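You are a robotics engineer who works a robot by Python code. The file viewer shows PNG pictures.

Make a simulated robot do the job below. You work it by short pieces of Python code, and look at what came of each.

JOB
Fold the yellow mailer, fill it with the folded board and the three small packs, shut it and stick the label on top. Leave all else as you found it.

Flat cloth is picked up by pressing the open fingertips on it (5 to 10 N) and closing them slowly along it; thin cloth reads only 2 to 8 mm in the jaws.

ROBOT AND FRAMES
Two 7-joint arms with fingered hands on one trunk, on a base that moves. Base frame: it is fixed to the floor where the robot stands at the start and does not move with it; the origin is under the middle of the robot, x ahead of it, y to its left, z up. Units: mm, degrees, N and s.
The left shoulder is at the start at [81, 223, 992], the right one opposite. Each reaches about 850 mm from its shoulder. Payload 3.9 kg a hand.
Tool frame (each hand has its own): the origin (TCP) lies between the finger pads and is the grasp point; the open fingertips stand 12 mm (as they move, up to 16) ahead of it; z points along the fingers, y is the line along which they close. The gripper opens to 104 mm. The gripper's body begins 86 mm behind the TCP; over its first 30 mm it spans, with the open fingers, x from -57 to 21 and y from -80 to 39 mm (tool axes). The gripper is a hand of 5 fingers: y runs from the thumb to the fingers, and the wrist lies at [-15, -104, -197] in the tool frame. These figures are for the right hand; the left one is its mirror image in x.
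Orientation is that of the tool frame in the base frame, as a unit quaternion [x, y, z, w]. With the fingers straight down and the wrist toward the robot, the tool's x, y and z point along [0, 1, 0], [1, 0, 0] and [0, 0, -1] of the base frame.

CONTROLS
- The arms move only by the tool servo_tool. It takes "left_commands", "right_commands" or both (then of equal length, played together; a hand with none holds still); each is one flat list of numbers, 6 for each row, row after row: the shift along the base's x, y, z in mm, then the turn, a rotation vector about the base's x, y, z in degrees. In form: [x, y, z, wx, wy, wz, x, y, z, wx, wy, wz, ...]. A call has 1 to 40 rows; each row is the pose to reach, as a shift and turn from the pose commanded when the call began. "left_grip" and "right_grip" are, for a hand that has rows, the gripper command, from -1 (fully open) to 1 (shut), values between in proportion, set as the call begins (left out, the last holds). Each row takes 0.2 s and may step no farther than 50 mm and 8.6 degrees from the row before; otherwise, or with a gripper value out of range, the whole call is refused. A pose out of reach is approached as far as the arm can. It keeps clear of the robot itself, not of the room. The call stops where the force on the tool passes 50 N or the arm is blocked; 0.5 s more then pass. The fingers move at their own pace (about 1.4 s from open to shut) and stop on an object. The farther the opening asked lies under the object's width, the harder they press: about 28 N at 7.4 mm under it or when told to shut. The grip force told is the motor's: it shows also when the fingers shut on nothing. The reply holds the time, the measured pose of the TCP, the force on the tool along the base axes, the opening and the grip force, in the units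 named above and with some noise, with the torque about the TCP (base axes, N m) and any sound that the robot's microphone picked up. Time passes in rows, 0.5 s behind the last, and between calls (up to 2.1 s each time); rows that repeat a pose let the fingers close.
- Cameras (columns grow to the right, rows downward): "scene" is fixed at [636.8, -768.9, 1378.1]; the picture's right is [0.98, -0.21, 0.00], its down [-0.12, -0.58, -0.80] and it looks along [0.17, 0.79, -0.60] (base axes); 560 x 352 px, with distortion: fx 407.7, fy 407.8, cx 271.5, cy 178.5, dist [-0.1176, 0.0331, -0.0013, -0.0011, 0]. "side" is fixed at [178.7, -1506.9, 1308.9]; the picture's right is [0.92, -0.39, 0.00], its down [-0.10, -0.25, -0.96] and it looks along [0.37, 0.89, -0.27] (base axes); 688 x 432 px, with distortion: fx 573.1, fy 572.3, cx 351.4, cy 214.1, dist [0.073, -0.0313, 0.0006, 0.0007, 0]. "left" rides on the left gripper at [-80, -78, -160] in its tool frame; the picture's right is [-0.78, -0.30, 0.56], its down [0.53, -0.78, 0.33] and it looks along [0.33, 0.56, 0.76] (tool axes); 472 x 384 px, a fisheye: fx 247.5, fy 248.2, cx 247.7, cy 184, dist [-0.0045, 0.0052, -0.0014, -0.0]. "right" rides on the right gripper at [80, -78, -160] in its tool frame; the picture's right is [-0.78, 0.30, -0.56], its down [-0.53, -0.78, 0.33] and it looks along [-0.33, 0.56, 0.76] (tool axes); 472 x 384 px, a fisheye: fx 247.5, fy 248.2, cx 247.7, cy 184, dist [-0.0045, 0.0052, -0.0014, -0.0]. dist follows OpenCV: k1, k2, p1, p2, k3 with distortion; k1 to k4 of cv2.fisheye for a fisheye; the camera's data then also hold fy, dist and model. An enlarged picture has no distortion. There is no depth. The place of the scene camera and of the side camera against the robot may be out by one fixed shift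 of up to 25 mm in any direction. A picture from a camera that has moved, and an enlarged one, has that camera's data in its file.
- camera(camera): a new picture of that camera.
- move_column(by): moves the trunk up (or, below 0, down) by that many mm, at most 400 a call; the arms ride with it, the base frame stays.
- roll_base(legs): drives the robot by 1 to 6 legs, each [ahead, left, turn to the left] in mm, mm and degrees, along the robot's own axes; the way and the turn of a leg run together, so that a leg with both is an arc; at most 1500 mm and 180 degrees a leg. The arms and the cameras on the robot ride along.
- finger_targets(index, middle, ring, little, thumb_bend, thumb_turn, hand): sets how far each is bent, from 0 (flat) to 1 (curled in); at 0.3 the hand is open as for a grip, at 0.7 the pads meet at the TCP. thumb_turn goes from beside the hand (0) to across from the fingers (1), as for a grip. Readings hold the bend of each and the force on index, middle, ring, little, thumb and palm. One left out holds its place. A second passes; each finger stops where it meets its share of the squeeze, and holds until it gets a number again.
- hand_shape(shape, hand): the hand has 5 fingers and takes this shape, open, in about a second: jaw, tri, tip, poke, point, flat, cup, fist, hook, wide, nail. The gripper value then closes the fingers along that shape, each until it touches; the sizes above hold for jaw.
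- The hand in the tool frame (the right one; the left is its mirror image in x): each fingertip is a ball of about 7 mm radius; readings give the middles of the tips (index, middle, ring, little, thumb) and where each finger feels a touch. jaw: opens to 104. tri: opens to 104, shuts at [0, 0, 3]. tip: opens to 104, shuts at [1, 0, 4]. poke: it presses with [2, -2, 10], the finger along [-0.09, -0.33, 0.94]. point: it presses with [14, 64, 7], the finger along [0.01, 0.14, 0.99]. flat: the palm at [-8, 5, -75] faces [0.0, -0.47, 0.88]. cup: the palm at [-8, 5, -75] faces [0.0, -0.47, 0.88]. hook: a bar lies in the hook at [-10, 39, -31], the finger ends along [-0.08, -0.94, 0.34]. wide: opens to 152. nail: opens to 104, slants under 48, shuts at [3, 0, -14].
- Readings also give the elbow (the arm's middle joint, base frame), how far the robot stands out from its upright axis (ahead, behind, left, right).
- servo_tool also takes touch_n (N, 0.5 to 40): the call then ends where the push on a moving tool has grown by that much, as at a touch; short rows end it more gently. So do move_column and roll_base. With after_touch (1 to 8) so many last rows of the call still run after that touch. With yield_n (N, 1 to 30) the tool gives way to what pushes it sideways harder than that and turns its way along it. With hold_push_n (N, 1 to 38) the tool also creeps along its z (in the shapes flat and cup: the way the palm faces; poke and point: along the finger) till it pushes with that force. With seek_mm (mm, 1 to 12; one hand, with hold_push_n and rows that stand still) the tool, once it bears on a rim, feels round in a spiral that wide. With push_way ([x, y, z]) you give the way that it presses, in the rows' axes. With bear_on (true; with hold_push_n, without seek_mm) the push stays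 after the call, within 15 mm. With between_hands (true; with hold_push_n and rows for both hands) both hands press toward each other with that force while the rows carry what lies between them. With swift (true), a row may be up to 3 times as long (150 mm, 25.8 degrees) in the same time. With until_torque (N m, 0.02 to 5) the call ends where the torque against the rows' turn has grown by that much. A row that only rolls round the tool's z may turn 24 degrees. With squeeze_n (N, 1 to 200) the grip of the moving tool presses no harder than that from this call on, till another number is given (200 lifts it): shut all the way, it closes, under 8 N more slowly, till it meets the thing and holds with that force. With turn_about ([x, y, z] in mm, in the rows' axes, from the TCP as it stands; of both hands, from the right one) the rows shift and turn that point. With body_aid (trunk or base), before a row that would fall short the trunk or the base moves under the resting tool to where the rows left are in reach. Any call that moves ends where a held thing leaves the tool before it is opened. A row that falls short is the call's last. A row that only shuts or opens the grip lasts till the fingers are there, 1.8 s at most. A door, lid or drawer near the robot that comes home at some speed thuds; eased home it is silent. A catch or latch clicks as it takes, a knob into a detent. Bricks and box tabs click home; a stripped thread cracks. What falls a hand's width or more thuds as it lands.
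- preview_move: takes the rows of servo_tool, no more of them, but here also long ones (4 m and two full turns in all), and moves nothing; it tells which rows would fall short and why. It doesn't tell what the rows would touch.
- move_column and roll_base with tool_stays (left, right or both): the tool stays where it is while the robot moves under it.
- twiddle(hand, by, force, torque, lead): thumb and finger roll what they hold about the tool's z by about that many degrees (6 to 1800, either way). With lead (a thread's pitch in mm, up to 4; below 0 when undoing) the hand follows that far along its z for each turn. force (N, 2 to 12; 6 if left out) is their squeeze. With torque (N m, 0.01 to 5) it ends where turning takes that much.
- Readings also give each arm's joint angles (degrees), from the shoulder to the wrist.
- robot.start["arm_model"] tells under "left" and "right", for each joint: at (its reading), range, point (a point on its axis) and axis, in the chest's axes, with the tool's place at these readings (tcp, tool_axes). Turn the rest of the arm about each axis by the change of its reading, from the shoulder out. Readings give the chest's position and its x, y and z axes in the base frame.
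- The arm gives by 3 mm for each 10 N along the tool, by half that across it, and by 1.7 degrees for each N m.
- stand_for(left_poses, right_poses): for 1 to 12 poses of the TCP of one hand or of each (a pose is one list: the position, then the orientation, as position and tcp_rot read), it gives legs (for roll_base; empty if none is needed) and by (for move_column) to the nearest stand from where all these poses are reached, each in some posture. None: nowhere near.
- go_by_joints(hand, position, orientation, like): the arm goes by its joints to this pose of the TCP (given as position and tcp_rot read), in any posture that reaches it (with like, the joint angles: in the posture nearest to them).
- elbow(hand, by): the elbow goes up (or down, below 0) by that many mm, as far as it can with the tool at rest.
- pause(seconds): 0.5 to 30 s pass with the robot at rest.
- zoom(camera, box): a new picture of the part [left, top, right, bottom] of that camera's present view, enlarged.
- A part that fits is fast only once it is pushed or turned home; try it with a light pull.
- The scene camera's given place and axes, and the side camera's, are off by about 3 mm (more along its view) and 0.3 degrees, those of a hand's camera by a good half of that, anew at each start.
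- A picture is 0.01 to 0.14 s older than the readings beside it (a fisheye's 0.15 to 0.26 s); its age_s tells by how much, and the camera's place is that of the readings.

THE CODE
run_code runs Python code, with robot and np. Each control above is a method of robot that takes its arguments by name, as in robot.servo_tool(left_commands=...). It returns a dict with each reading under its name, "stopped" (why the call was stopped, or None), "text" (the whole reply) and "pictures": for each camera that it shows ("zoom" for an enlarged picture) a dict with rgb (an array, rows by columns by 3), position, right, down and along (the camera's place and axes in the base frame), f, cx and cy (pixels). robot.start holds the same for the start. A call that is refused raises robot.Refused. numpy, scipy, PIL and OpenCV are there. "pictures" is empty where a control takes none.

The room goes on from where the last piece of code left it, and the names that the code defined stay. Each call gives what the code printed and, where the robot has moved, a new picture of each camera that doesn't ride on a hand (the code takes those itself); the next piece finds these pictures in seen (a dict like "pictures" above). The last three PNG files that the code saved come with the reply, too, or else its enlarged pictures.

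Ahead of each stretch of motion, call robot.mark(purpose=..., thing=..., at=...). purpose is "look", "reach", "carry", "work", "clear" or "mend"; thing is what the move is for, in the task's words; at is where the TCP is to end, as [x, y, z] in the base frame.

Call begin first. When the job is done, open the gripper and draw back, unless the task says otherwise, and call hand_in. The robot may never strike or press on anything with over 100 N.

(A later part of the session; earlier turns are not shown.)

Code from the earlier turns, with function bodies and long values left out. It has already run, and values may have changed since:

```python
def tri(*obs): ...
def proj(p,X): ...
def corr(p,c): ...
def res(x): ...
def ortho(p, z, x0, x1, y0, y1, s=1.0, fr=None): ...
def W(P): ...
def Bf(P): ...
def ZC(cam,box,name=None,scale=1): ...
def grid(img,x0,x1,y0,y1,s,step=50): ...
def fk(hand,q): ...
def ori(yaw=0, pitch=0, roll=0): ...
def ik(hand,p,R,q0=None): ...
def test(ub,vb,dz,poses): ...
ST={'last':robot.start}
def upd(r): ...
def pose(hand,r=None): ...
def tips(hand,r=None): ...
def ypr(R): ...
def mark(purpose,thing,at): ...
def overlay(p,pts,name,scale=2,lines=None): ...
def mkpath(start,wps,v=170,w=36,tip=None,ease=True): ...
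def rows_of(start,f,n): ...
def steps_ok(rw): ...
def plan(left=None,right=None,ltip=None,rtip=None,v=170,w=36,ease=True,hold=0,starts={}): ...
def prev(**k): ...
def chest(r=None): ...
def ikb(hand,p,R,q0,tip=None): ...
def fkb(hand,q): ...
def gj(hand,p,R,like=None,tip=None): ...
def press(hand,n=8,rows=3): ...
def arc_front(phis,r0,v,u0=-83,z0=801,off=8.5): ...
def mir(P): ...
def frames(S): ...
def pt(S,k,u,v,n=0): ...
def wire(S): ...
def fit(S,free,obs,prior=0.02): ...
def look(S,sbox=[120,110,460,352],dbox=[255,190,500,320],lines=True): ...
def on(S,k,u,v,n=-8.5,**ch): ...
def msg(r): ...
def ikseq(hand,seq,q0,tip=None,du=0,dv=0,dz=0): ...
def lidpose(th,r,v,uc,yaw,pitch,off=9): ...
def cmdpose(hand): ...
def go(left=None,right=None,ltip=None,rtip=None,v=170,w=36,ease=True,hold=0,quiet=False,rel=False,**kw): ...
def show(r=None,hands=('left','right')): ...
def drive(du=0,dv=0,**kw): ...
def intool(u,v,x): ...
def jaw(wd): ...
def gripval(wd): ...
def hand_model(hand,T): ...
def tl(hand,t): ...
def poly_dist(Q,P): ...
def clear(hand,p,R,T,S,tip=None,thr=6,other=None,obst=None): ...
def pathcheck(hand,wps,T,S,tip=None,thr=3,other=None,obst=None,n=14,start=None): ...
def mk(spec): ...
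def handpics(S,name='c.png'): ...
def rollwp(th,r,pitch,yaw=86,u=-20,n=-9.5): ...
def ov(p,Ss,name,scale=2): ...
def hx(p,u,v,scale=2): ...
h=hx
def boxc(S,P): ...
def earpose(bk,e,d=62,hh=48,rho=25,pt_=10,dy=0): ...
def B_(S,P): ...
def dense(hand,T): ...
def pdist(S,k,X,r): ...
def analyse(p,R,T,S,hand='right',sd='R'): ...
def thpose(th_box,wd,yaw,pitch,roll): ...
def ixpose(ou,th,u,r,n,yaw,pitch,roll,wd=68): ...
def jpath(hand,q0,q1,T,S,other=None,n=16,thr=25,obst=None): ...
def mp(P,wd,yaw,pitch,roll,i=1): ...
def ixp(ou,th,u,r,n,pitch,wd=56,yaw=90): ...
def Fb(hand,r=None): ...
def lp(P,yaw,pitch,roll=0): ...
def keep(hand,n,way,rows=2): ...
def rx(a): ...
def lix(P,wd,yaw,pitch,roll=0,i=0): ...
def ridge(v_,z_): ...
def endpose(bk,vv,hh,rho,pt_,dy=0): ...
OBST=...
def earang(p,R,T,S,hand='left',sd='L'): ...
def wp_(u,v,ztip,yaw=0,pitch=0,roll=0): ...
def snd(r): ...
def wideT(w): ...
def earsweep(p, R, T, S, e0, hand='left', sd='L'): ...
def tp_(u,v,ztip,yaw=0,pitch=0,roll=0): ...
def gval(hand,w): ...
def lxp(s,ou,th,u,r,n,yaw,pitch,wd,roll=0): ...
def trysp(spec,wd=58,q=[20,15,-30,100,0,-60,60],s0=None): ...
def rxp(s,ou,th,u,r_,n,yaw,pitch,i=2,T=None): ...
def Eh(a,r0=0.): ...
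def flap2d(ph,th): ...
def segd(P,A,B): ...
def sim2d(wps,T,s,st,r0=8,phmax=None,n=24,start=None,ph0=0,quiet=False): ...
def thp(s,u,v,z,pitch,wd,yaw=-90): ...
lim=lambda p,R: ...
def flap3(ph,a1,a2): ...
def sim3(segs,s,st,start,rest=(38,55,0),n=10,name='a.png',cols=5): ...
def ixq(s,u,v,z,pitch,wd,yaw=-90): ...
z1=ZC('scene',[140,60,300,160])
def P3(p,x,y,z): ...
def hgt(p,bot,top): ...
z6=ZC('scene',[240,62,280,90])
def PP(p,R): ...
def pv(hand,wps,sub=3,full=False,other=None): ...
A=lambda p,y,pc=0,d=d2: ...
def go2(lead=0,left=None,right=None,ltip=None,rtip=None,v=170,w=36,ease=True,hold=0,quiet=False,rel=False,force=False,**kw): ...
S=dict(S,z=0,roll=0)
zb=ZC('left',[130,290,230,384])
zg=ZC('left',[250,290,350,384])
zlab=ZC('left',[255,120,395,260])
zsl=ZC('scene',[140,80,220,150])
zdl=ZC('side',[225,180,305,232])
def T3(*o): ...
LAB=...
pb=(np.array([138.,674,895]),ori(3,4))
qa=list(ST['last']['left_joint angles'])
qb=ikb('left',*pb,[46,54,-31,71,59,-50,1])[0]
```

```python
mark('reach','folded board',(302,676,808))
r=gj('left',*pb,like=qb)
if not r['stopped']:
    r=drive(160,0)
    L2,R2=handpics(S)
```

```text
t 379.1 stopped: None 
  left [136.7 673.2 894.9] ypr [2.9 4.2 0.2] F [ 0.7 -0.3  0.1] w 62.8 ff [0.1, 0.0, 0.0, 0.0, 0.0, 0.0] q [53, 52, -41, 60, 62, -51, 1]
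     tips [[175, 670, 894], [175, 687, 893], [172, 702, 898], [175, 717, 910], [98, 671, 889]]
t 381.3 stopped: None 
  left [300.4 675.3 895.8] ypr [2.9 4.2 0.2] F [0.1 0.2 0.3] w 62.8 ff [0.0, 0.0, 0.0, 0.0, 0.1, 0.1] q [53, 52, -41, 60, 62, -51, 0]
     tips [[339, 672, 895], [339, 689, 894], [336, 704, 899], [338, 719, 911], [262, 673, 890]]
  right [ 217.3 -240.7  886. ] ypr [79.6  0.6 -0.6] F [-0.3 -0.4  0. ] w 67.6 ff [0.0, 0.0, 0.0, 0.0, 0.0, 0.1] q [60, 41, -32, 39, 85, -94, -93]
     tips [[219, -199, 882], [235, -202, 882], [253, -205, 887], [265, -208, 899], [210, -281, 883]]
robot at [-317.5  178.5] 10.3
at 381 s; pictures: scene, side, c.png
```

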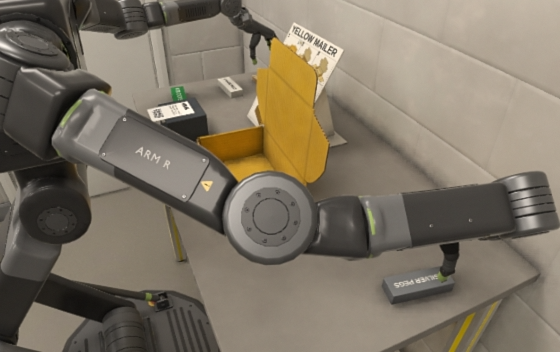

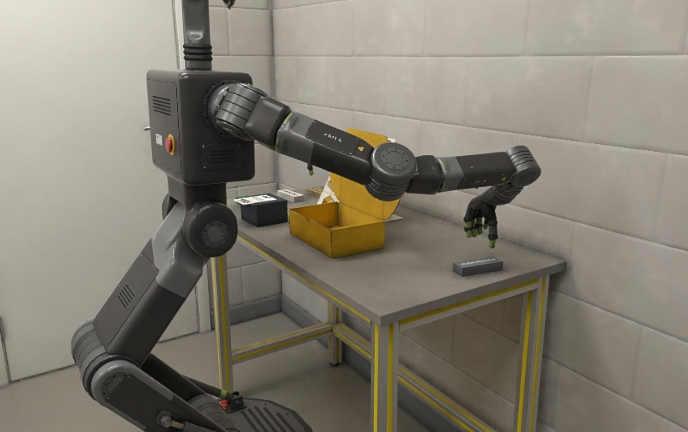

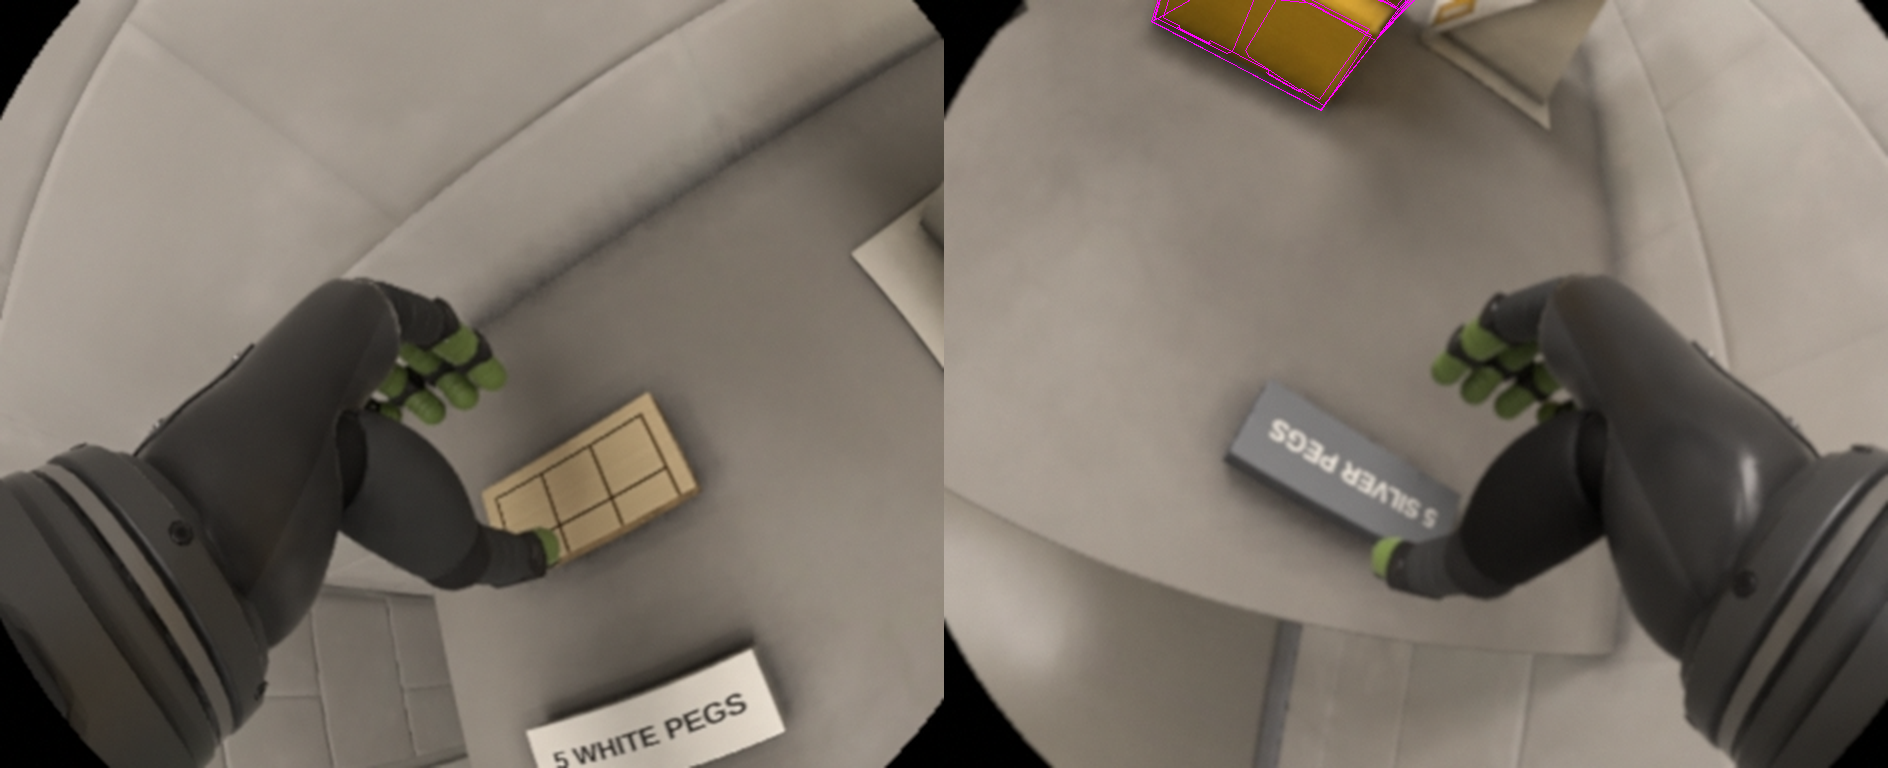

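```python
print([P3(L2,*c_,815.5).round(1) for c_ in ((649,393),(694,486),(482,491))],[P3(L2,*c_,823.5).round(1) for c_ in ((752,650),(784,731),(526,730))])
print([P3(R2,c_[0]-944,c_[1],823.5).round(1) for c_ in ((1270,381),(1225,451))])
obs=None
a,b=look(S,sbox=[170,40,400,290],dbox=[255,130,460,280])
Sl=dict(S,z=0,roll=0)
def bp(u,v,z,yaw,pitch=0,roll=0): return B_(Sl,(u,v,z)),ori(yaw+Sl['yaw'],pitch,roll)
gB=(np.array([302.,674,812]),ori(3.3,1.5)); gS=(np.array([213.,-240,816]),ori(79.4,1))
cB=[(gB[0]+[-6,0,45],ori(2,1.5)),(np.array([170.,630,905]),ori(-20,2)),(np.array([45.,470,915]),ori(-55,2)),bp(2,70,112,-84,1.5),bp(3,0,85,-90,1.5),bp(3,0,14,-90,1.5)]
cS=[(gS[0]+[-6,0,45],ori(80,1)),(np.array([70.,-130,900]),ori(86,0))]
pathcheck('left',cB,jaw(57),S,thr=25,obst=OBST,n=24,start=gB)
pv('left',[gB]+cB); pv('right',[gS]+cS+[bp(3,-70,110,90,-3),bp(3,-70,18,90,-3)])
```

```text
[array([335.9, 623.4, 815.5]), array([279.3, 621.5, 815.5]), array([331.1, 738.2, 815.5])] [array([196.5, 622.3, 823.5]), array([155.9, 619.9, 823.5]), array([189.2, 741.4, 823.5])]
[array([ 159.4, -207.1,  823.5]), array([ 149.4, -247.2,  823.5])]
left path: ['17/24: outL/middle2 23, spL/middle2 22, inL/middle2 22', '19/24: outL/thumb2 21, spL/thumb2 20, inL/thumb2 20', '24/24: base/thumb2 1, lid/wrist 24, wL/wrist 24, table/thumb2 4']
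left 21 every row is in reach
right 15 every row is in reach
at 381 s; pictures: scene, side, a.png, b.png
```

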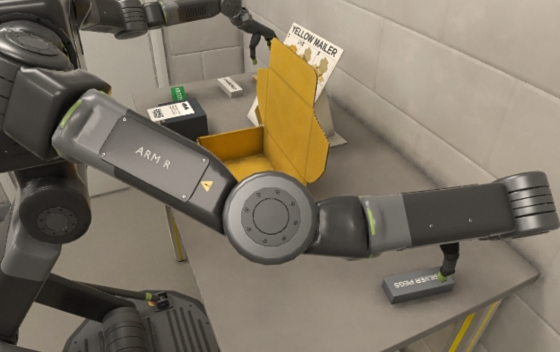

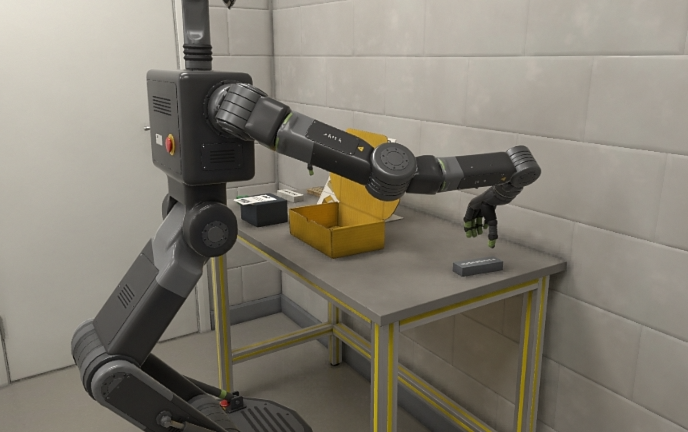

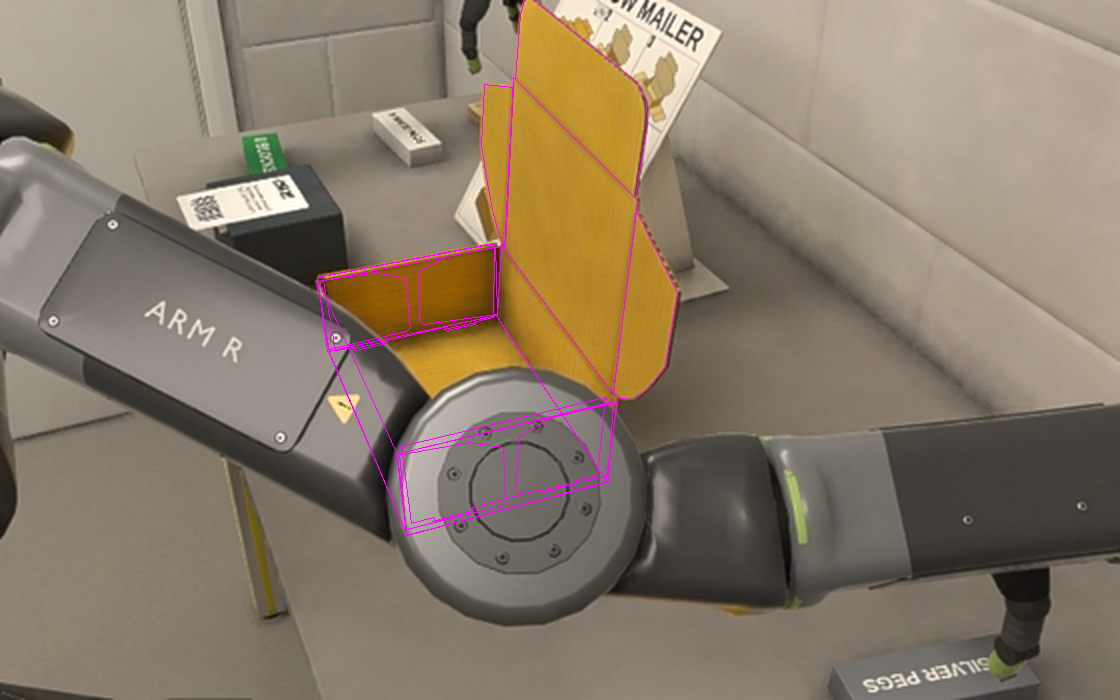

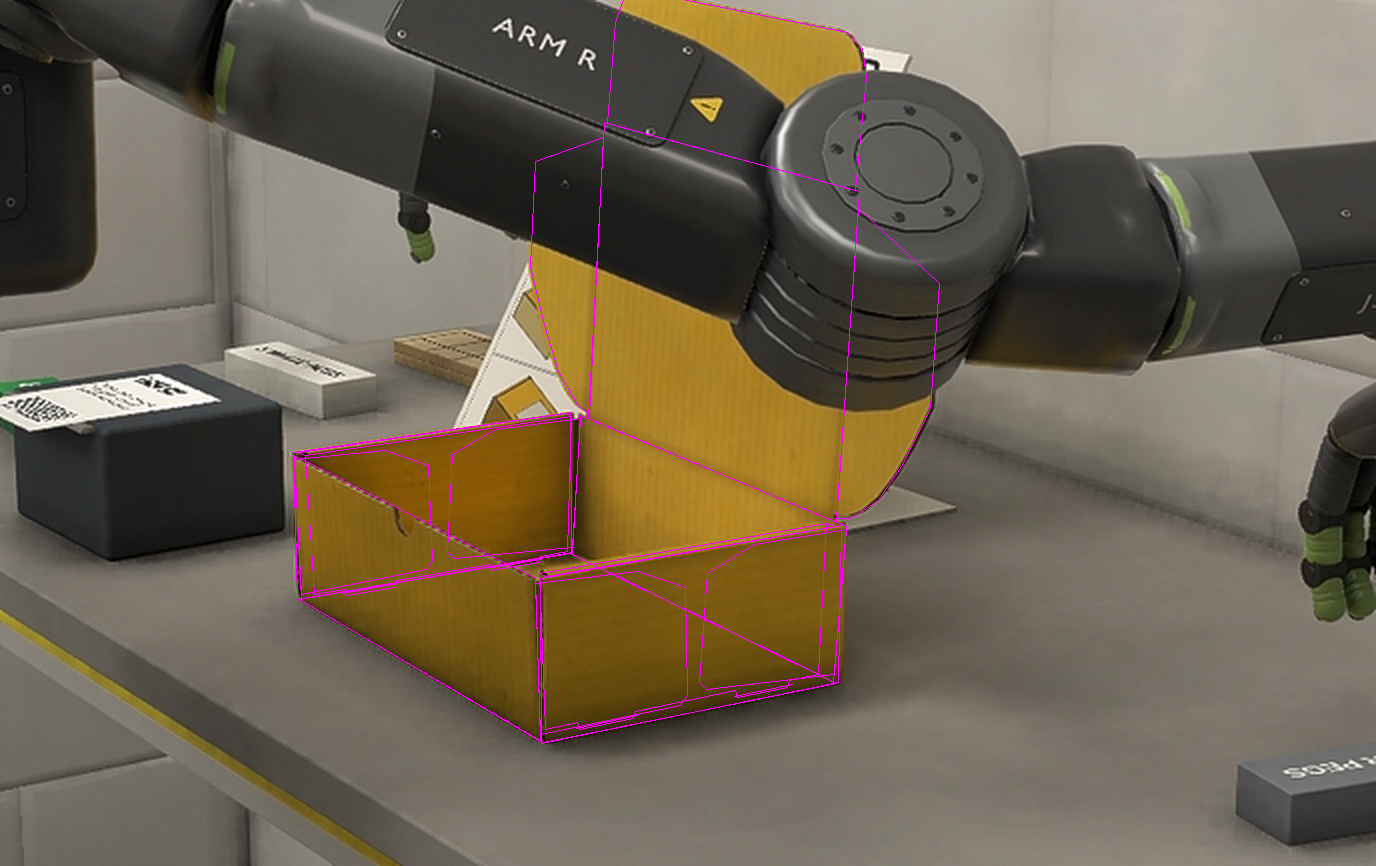

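```python
gB=(np.array([304.,676,812.3]),ori(2.7,1.5)); gS=(np.array([212.,-238.7,817]),ori(79.4,1))
mark('reach','folded board and silver pack',gB[0])
r=go(left=[gB],right=[gS],left_grip=gval('left',78),v=120)
if max(abs(r['left_ft_force'][2]),abs(r['right_ft_force'][2]))<6:
    r=upd(robot.servo_tool(left_commands=[0]*6,right_commands=[0]*6,left_grip=1,right_grip=1,squeeze_n=14)); show(r)
L2,R2=handpics(None)
```

```text
t 382.8 stopped: None 
  left [304.3 675.3 813.3] ypr [ 3.   1.5 -0. ] F [-0.   0.3 -0.4] w 78.8 ff [0.0, 0.0, 0.0, 0.1, 0.0, 0.0] q [51, 44, -41, 44, 64, -44, -9]
     tips [[351, 673, 811], [350, 689, 811], [350, 705, 814], [349, 720, 828], [258, 673, 809]]
  right [ 212.3 -237.9  819.3] ypr [79.6  1.3 -0. ] F [-0.5  0.2  0.2] w 67.6 ff [0.0, 0.1, 0.0, 0.0, 0.1, 0.0] q [58, 36, -32, 28, 84, -90, -102]
     tips [[214, -196, 816], [230, -199, 816], [248, -202, 820], [260, -205, 832], [205, -279, 815]]
t 384.7 stopped: None 
  left [304.  675.6 813.7] ypr [ 3.   1.5 -0. ] F [-0.1 -0.1  0.6] w 51.3 ff [7.3, 4.8, 1.8, 0.0, 14.7, 0.0] q [51, 44, -41, 44, 64, -44, -9]
     tips [[337, 671, 811], [335, 689, 811], [335, 704, 813], [345, 719, 827], [269, 673, 810]]
  right [ 212.1 -238.1  819.2] ypr [79.6  1.3 -0. ] F [-0.1 -0.1  0.1] w 37.8 ff [6.9, 3.5, 2.1, 0.1, 12.7, 0.0] q [58, 36, -32, 28, 84, -90, -103]
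     tips [[210, -213, 816], [227, -216, 816], [244, -219, 821], [260, -206, 832], [206, -265, 816]]
at 385 s; pictures: scene, side, c.png
```

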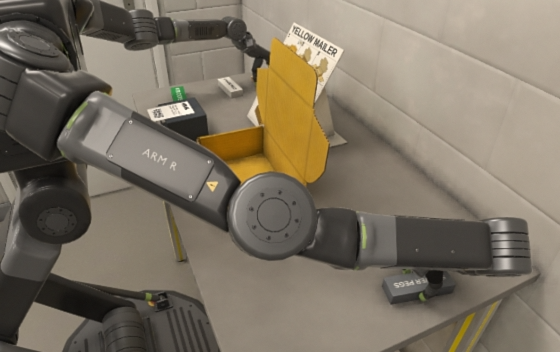

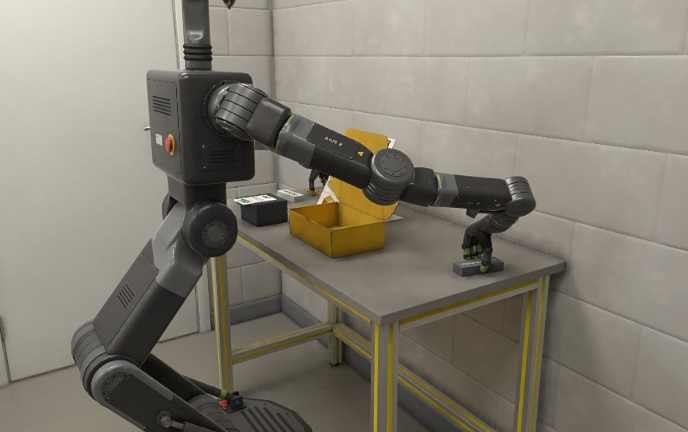

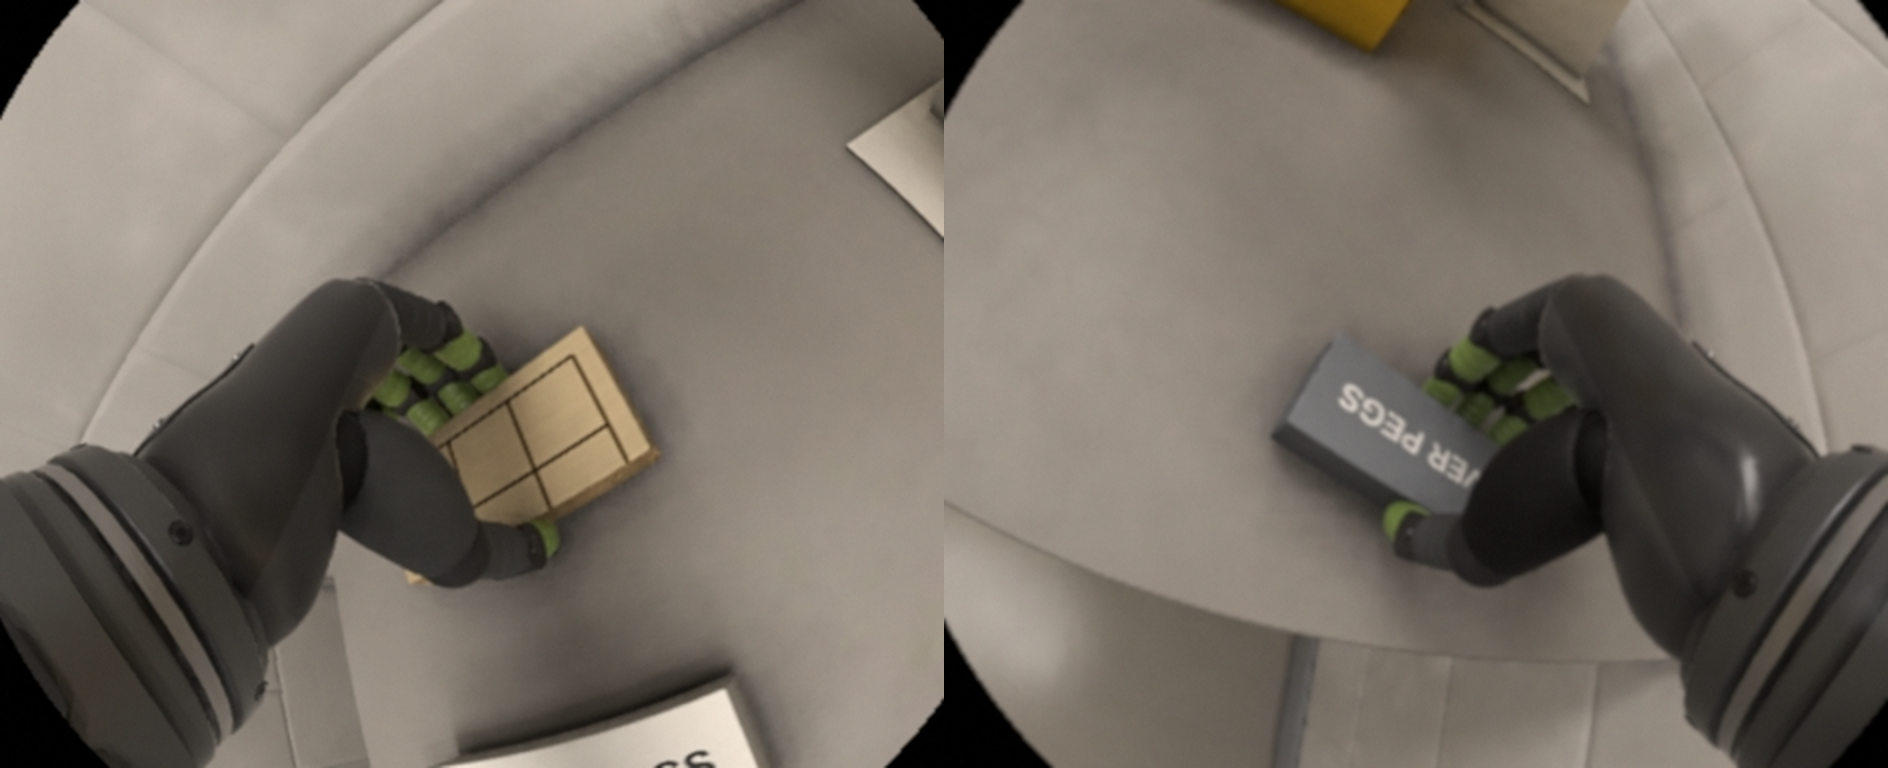

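```python
mark('carry','folded board',bp(3,0,15.5,-90)[0])
r=go(left=[(gB[0]+[-6,0,35],ori(2,1.5)),(gB[0]+[-40,-6,70],ori(-3,1.5))],right=[(gS[0]+[-6,0,35],ori(80,1)),(gS[0]+[-40,20,65],ori(81,1))],v=170)
zd=ZC('side',[270,150,360,215]); overlay(zd,None,'a.png',2,None)
L2,R2=handpics(None)
```

```text
t 386.4 stopped: None 
  left [264.1 669.2 883. ] ypr [-3.5  1.3 -0.1] F [-1.1  0.  -0.7] w 50.8 ff [7.2, 4.9, 1.6, 0.1, 13.7, 0.0] q [47, 56, -38, 66, 68, -53, -6]
     tips [[296, 661, 880], [296, 679, 880], [298, 694, 882], [309, 708, 896], [229, 670, 879]]
  right [ 169.1 -217.3  882.9] ypr [81.   0.8 -0. ] F [-0.4 -0.2 -0.8] w 36.8 ff [6.7, 3.6, 2.3, 0.1, 12.3, 0.0] q [46, 48, -26, 62, 90, -94, -83]
     tips [[167, -192, 880], [183, -195, 880], [199, -198, 883], [217, -188, 895], [165, -245, 880]]
at 386 s; pictures: scene, side, a.png, c.png
```

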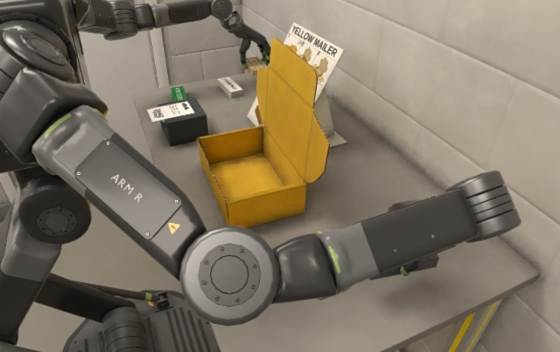

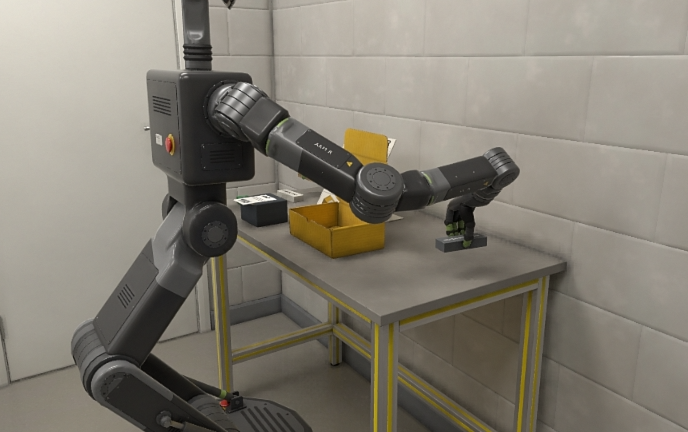

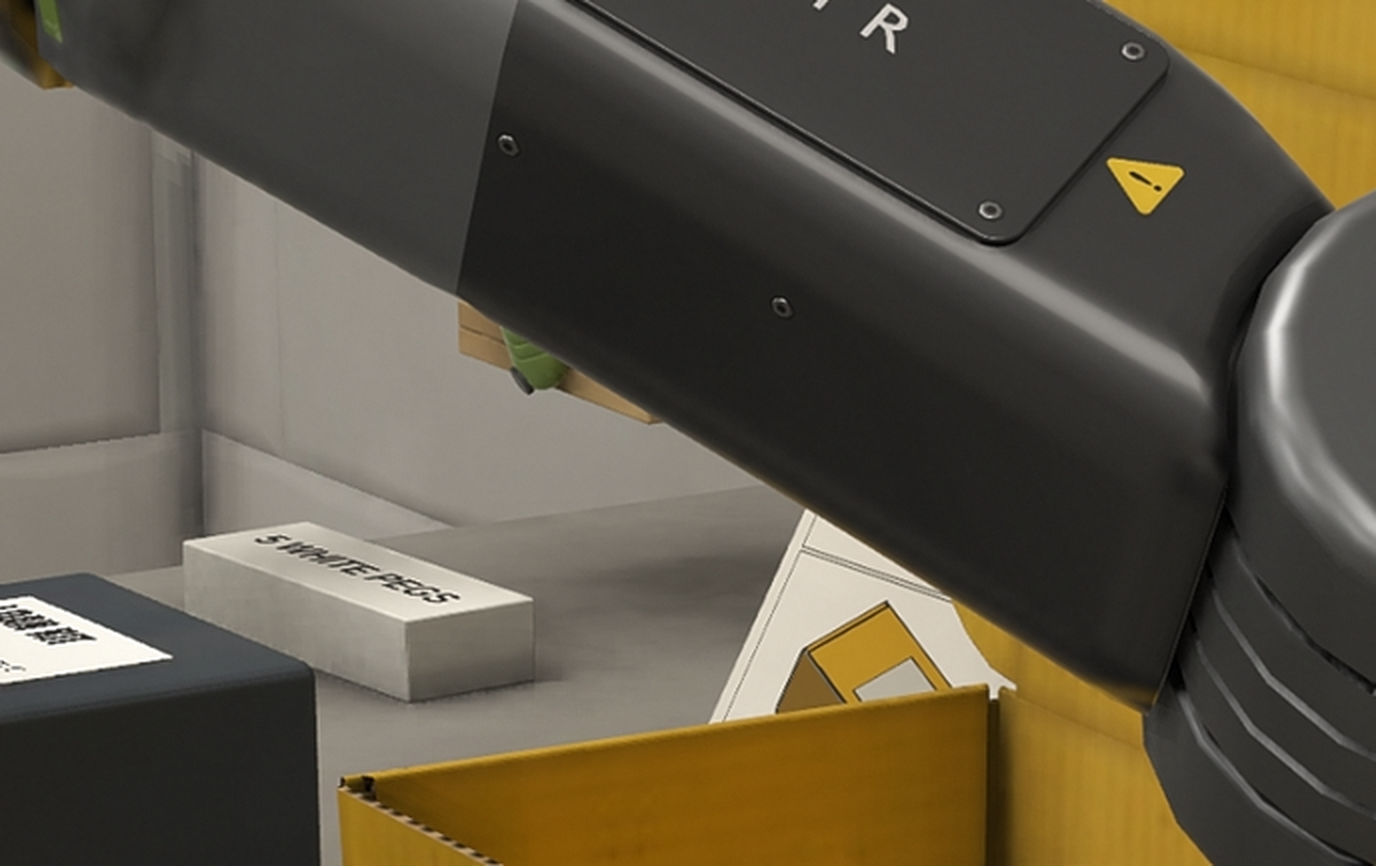

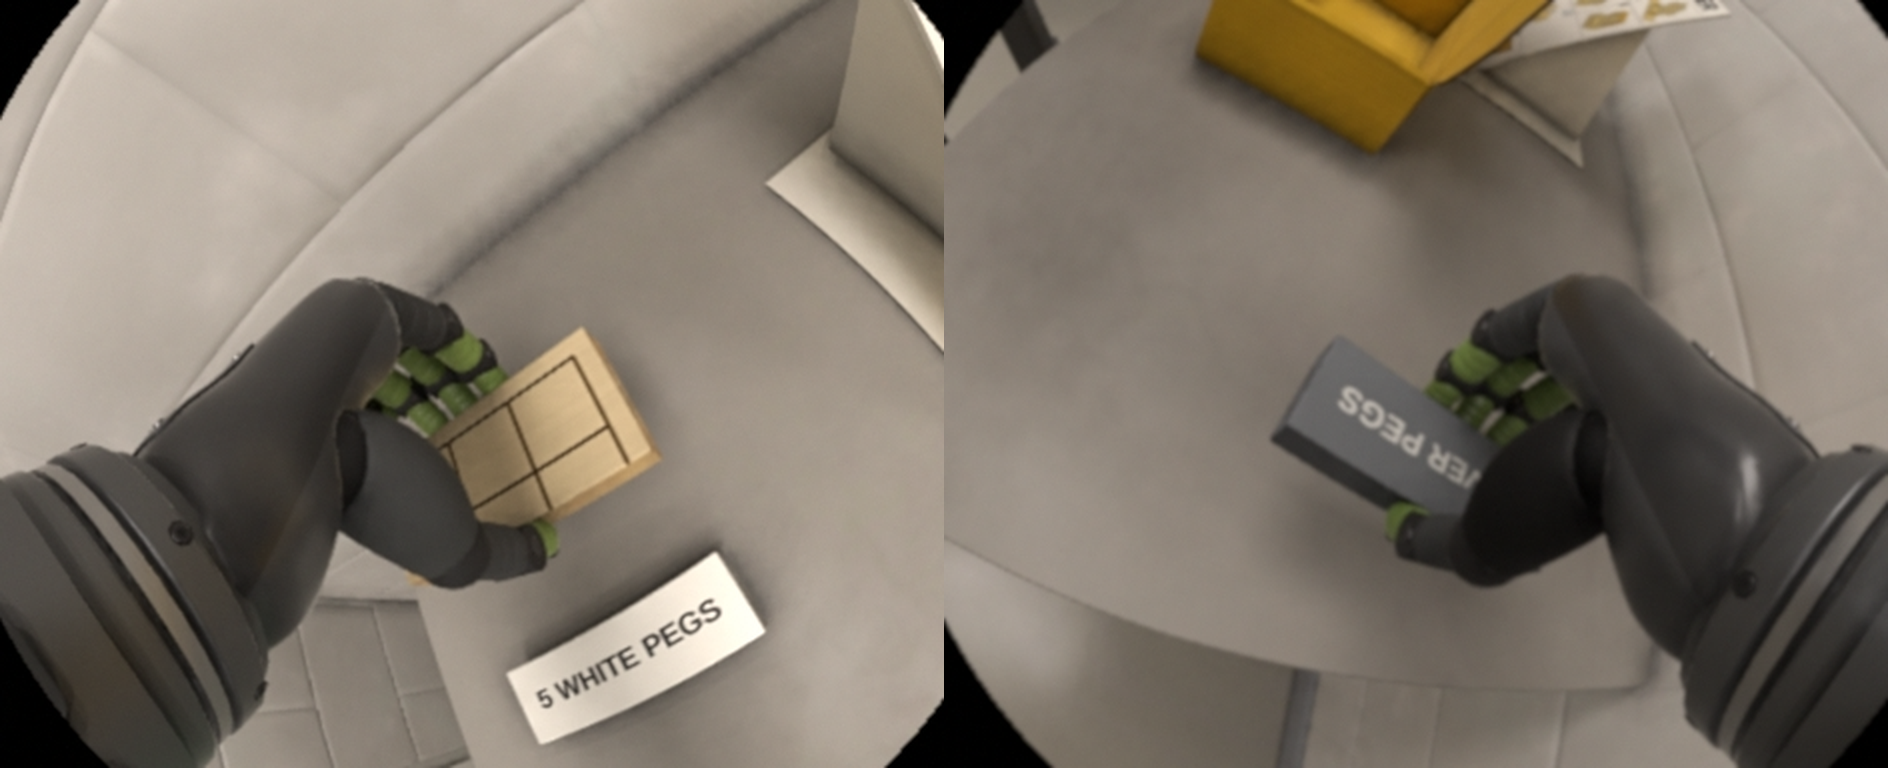

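```python
cB=[(np.array([150.,620,908]),ori(-24,2)),(np.array([45.,470,918]),ori(-57,2)),bp(1,60,112,-85,1.5),bp(2,1,80,-90,1.5),bp(2,0,16,-90,1.5)]
cS=[(np.array([90.,-170,900]),ori(85,0)),(np.array([45.,-110,910]),ori(88,0))]
r=go(left=cB,right=cS,v=190,w=36)
a,b=look(S,sbox=[170,80,360,240],dbox=[255,130,460,280]); L2,R2=handpics(S)
```

```text
t 391.7 stopped: None 
  left [ 44.3 154.3 816.3] ypr [-91.8   1.7   0.2] F [0. 0. 1.] w 50.6 ff [7.1, 4.6, 2.0, 0.0, 13.9, 0.0] q [41, 25, -62, 102, 67, -66, -33]
     tips [[38, 122, 813], [55, 122, 813], [70, 121, 816], [85, 126, 829], [45, 190, 811]]
  right [  44.4 -109.9  909.5] ypr [87.6  0.1  0.2] F [-0.8 -0.7 -1. ] w 35.3 ff [7.4, 3.2, 2.0, 0.0, 12.5, 0.0] q [24, 60, -21, 107, 97, -84, -60]
     tips [[39, -85, 906], [56, -86, 906], [74, -87, 910], [88, -83, 921], [43, -138, 906]]
at 392 s; pictures: scene, side, a.png, b.png, c.png
```

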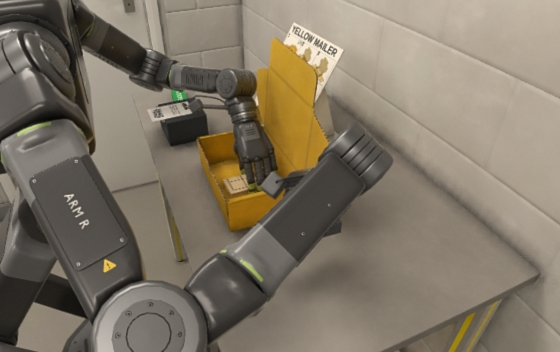

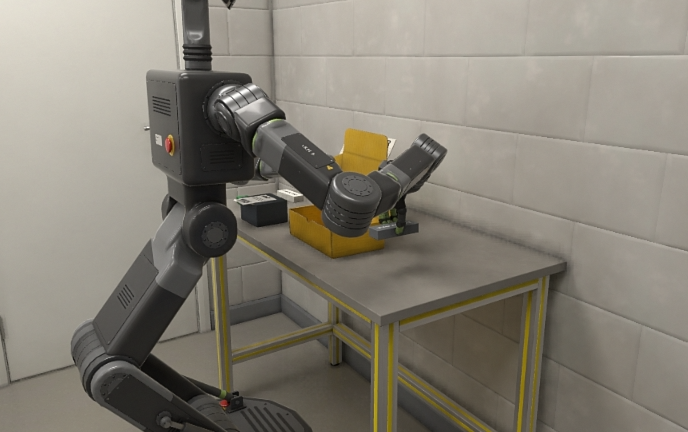

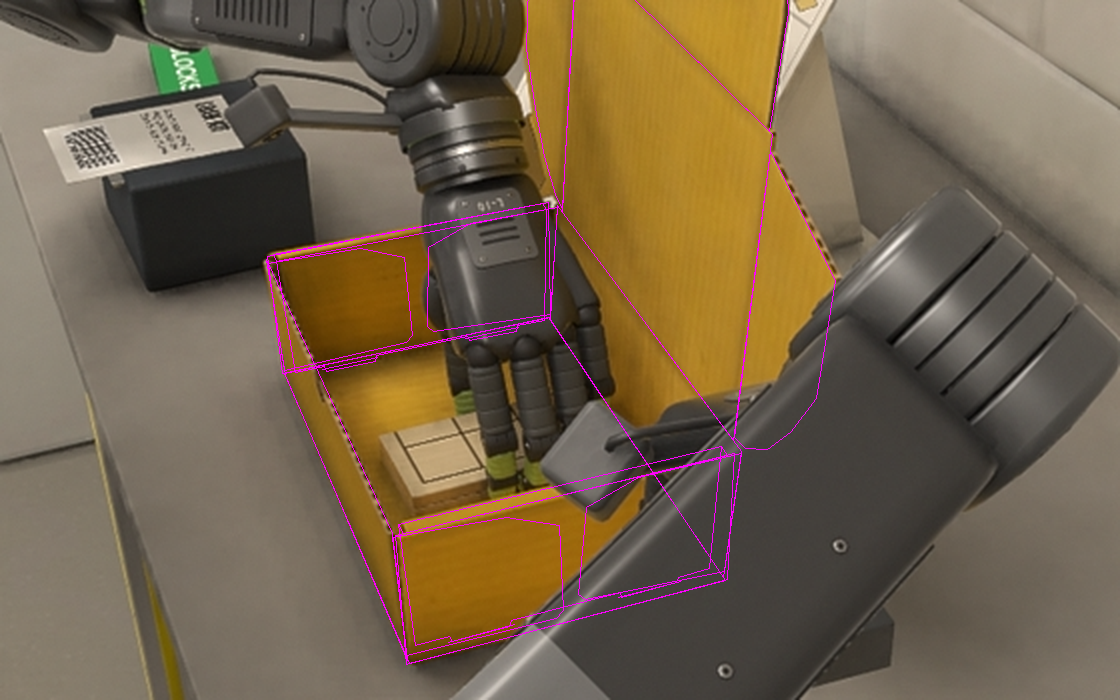

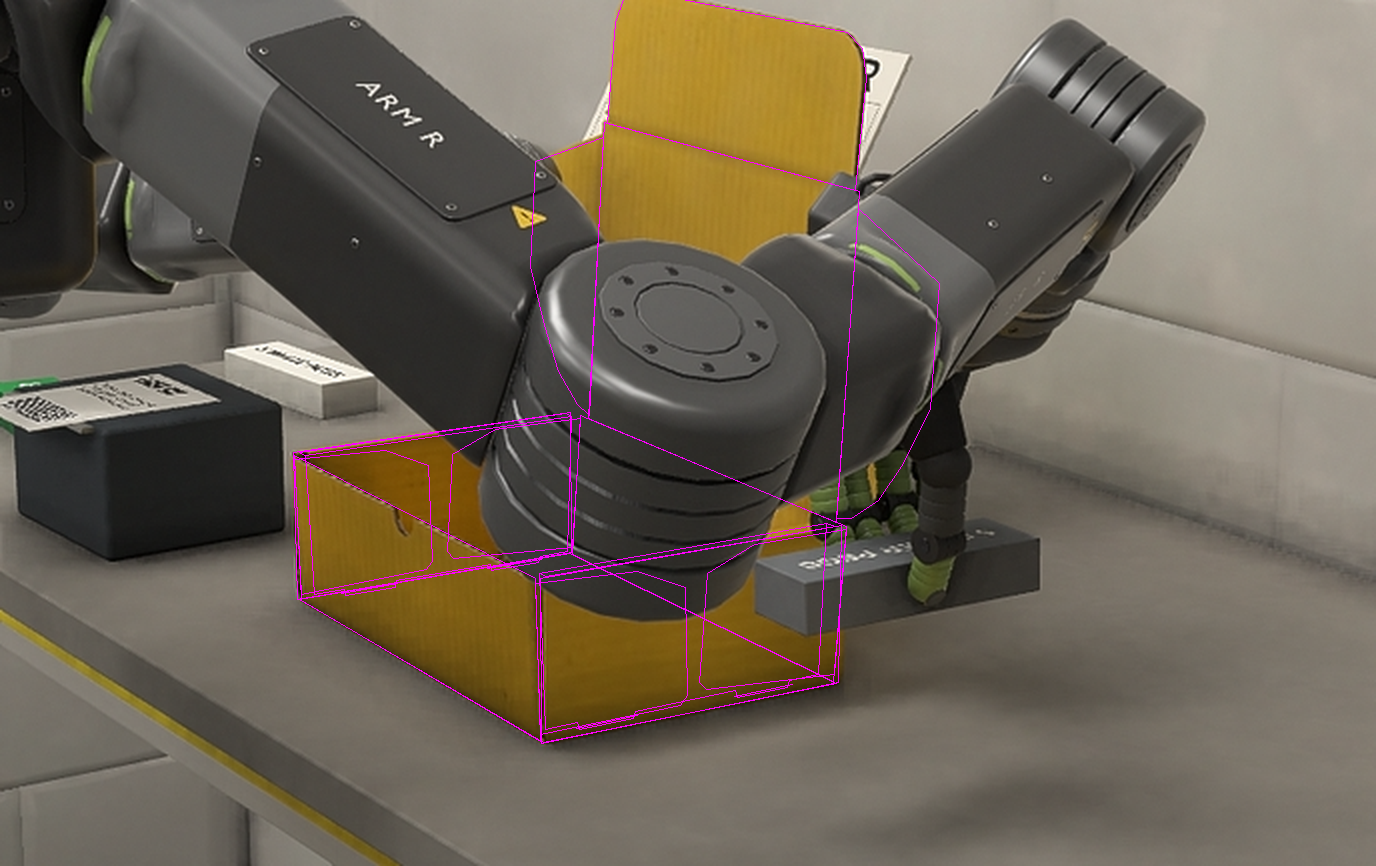

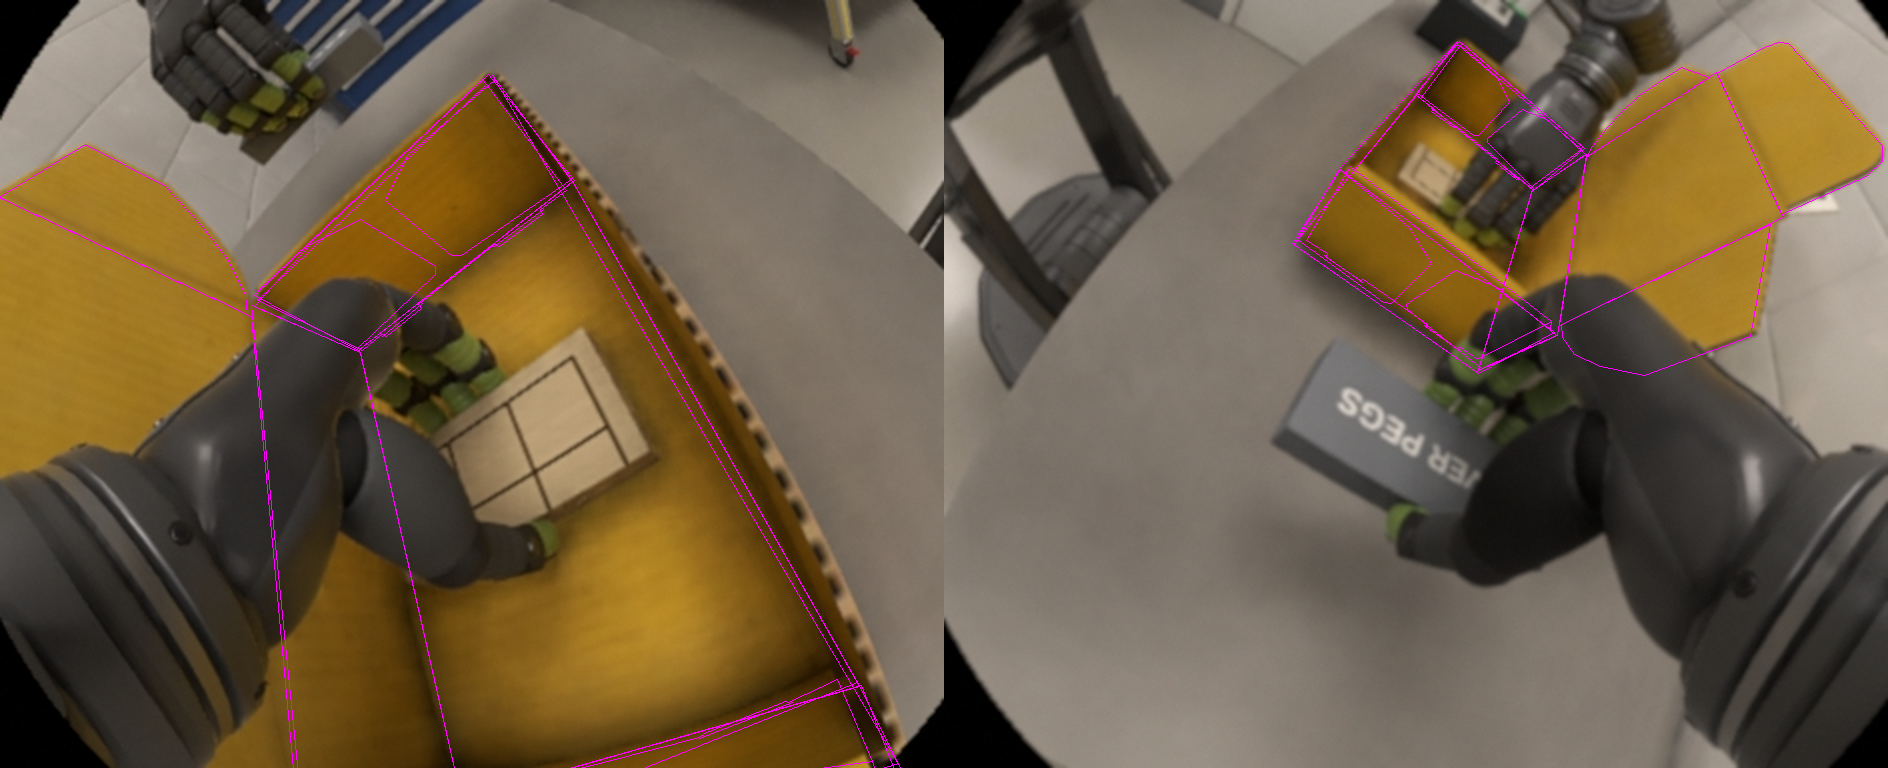

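```python
def both(LW,RW,TL,TR,S,n=30,thr=8,obst=None,v=190,w=36):
    fl,_=mkpath(cmdpose('left'),LW,v,w,None,True); fr,_=mkpath(cmdpose('right'),RW,v,w,None,True); out=[]
    for i in range(1,n+1):
        pl,Rl=fl(i/n); pr,Rr=fr(i/n)
        c1=clear('left',pl,Rl,TL,S,None,thr,('right',pr,Rr,TR),obst); c2=clear('right',pr,Rr,TR,S,None,thr,None,obst)
        if c1 or c2: out.append('%d: L[%s] R[%s]'%(i,c1,c2))
    print('\n'.join(out) or 'clear')
gW=(np.array([171.3,677,818]),ori(3.8,1.5))
LW=[bp(2,2,70,-90,1.5),bp(1,60,108,-85,2),(np.array([45.,470,915]),ori(-55,2)),(np.array([140.,640,885]),ori(-10,2)),(gW[0]+[-2,-1,35],ori(3,1.5)),gW]
RW=[bp(1,-150,118,90,0),bp(3,-73,100,90,0),bp(3,-70,60,90,0),bp(3,-70,21,90,0)]
both(LW,RW,jaw(70),jaw(38),S,obst=OBST,thr=10)
print(clear('right',*RW[-1],jaw(50),S,thr=12))
```

```text
1: L[base/thumb2 8] R[]
23: L[] R[spR/thumb2 9, inR/thumb2 9]
24: L[] R[spR/thumb2 6, inR/thumb2 6]
25: L[] R[outR/thumb1 10, spR/thumb2 3, inR/thumb2 3]
26: L[] R[outR/thumb1 7, spR/thumb1 0, inR/thumb1 0]
27: L[] R[ebR/thumb1 10, outR/thumb1 7, spR/thumb1 -0, inR/thumb1 -0]
28: L[] R[ebR/thumb1 8, outR/thumb1 7, spR/thumb1 1, inR/thumb1 -0]
29: L[] R[base/middle2 9, efR/thumb1 10, ebR/thumb1 7, outR/thumb1 7, spR/thumb1 2, inR/thumb1 -0]
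30: L[table/thumb2 7] R[base/middle2 8, efR/thumb1 10, ebR/thumb1 7, outR/thumb1 7, spR/thumb1 3, inR/thumb1 -0]
base/middle2 8, efR/thumb1 9, ebR/thumb1 7, outR/thumb1 6, spR/thumb1 2, inR/thumb1 -1, table/middle2 11
at 392 s; pictures: scene, side
```

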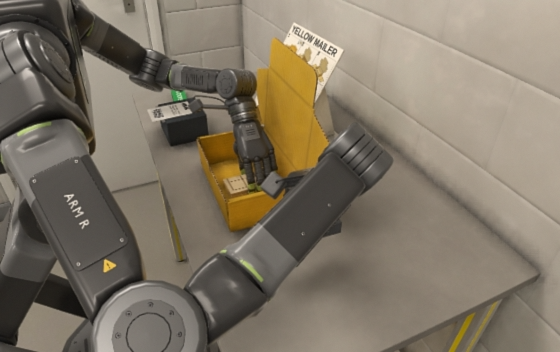

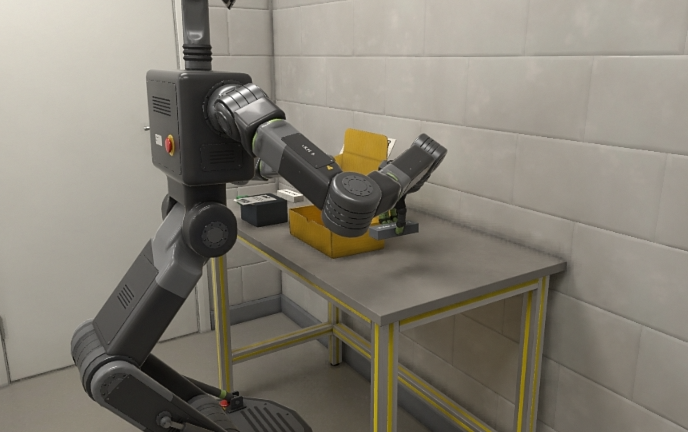

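```python
RW=[bp(1,-150,118,90,0),bp(3,-68,100,90,-2),bp(3,-64,60,90,-3),bp(3,-67,22.5,90,-3)]
both(LW,RW,jaw(70),jaw(38),S,obst=OBST,thr=5)
mark('carry','silver pack',RW[-1][0])
r=go2(lead=2,left=LW,right=RW,left_grip=gval('left',68),v=190,w=36)
a,b=look(S,sbox=[170,80,360,240],dbox=[255,130,460,280]); L2,R2=handpics(S)
```

```text
clear
t 398.2 stopped: None 
  left [171.3 678.7 818.2] ypr [ 3.5  1.5 -0. ] F [ 0.5 -0.1  0. ] w 68.9 ff [0.0, 0.0, 0.0, 0.0, 0.0, 0.1] q [23, 69, -36, 84, 61, -39, 17]
     tips [[213, 675, 815], [212, 692, 814], [211, 708, 820], [210, 724, 832], [130, 676, 814]]
  right [ 44.9  86.3 824.7] ypr [88.3 -2.7 -0.2] F [ 0.2  0.4 -1. ] w 35.4 ff [7.4, 2.9, 2.0, 0.0, 12.6, 0.1] q [31, 35, -45, 109, 68, -77, -40]
     tips [[39, 111, 820], [56, 110, 820], [73, 109, 824], [88, 113, 836], [44, 58, 823]]
at 398 s; pictures: scene, side, a.png, b.png, c.png
```

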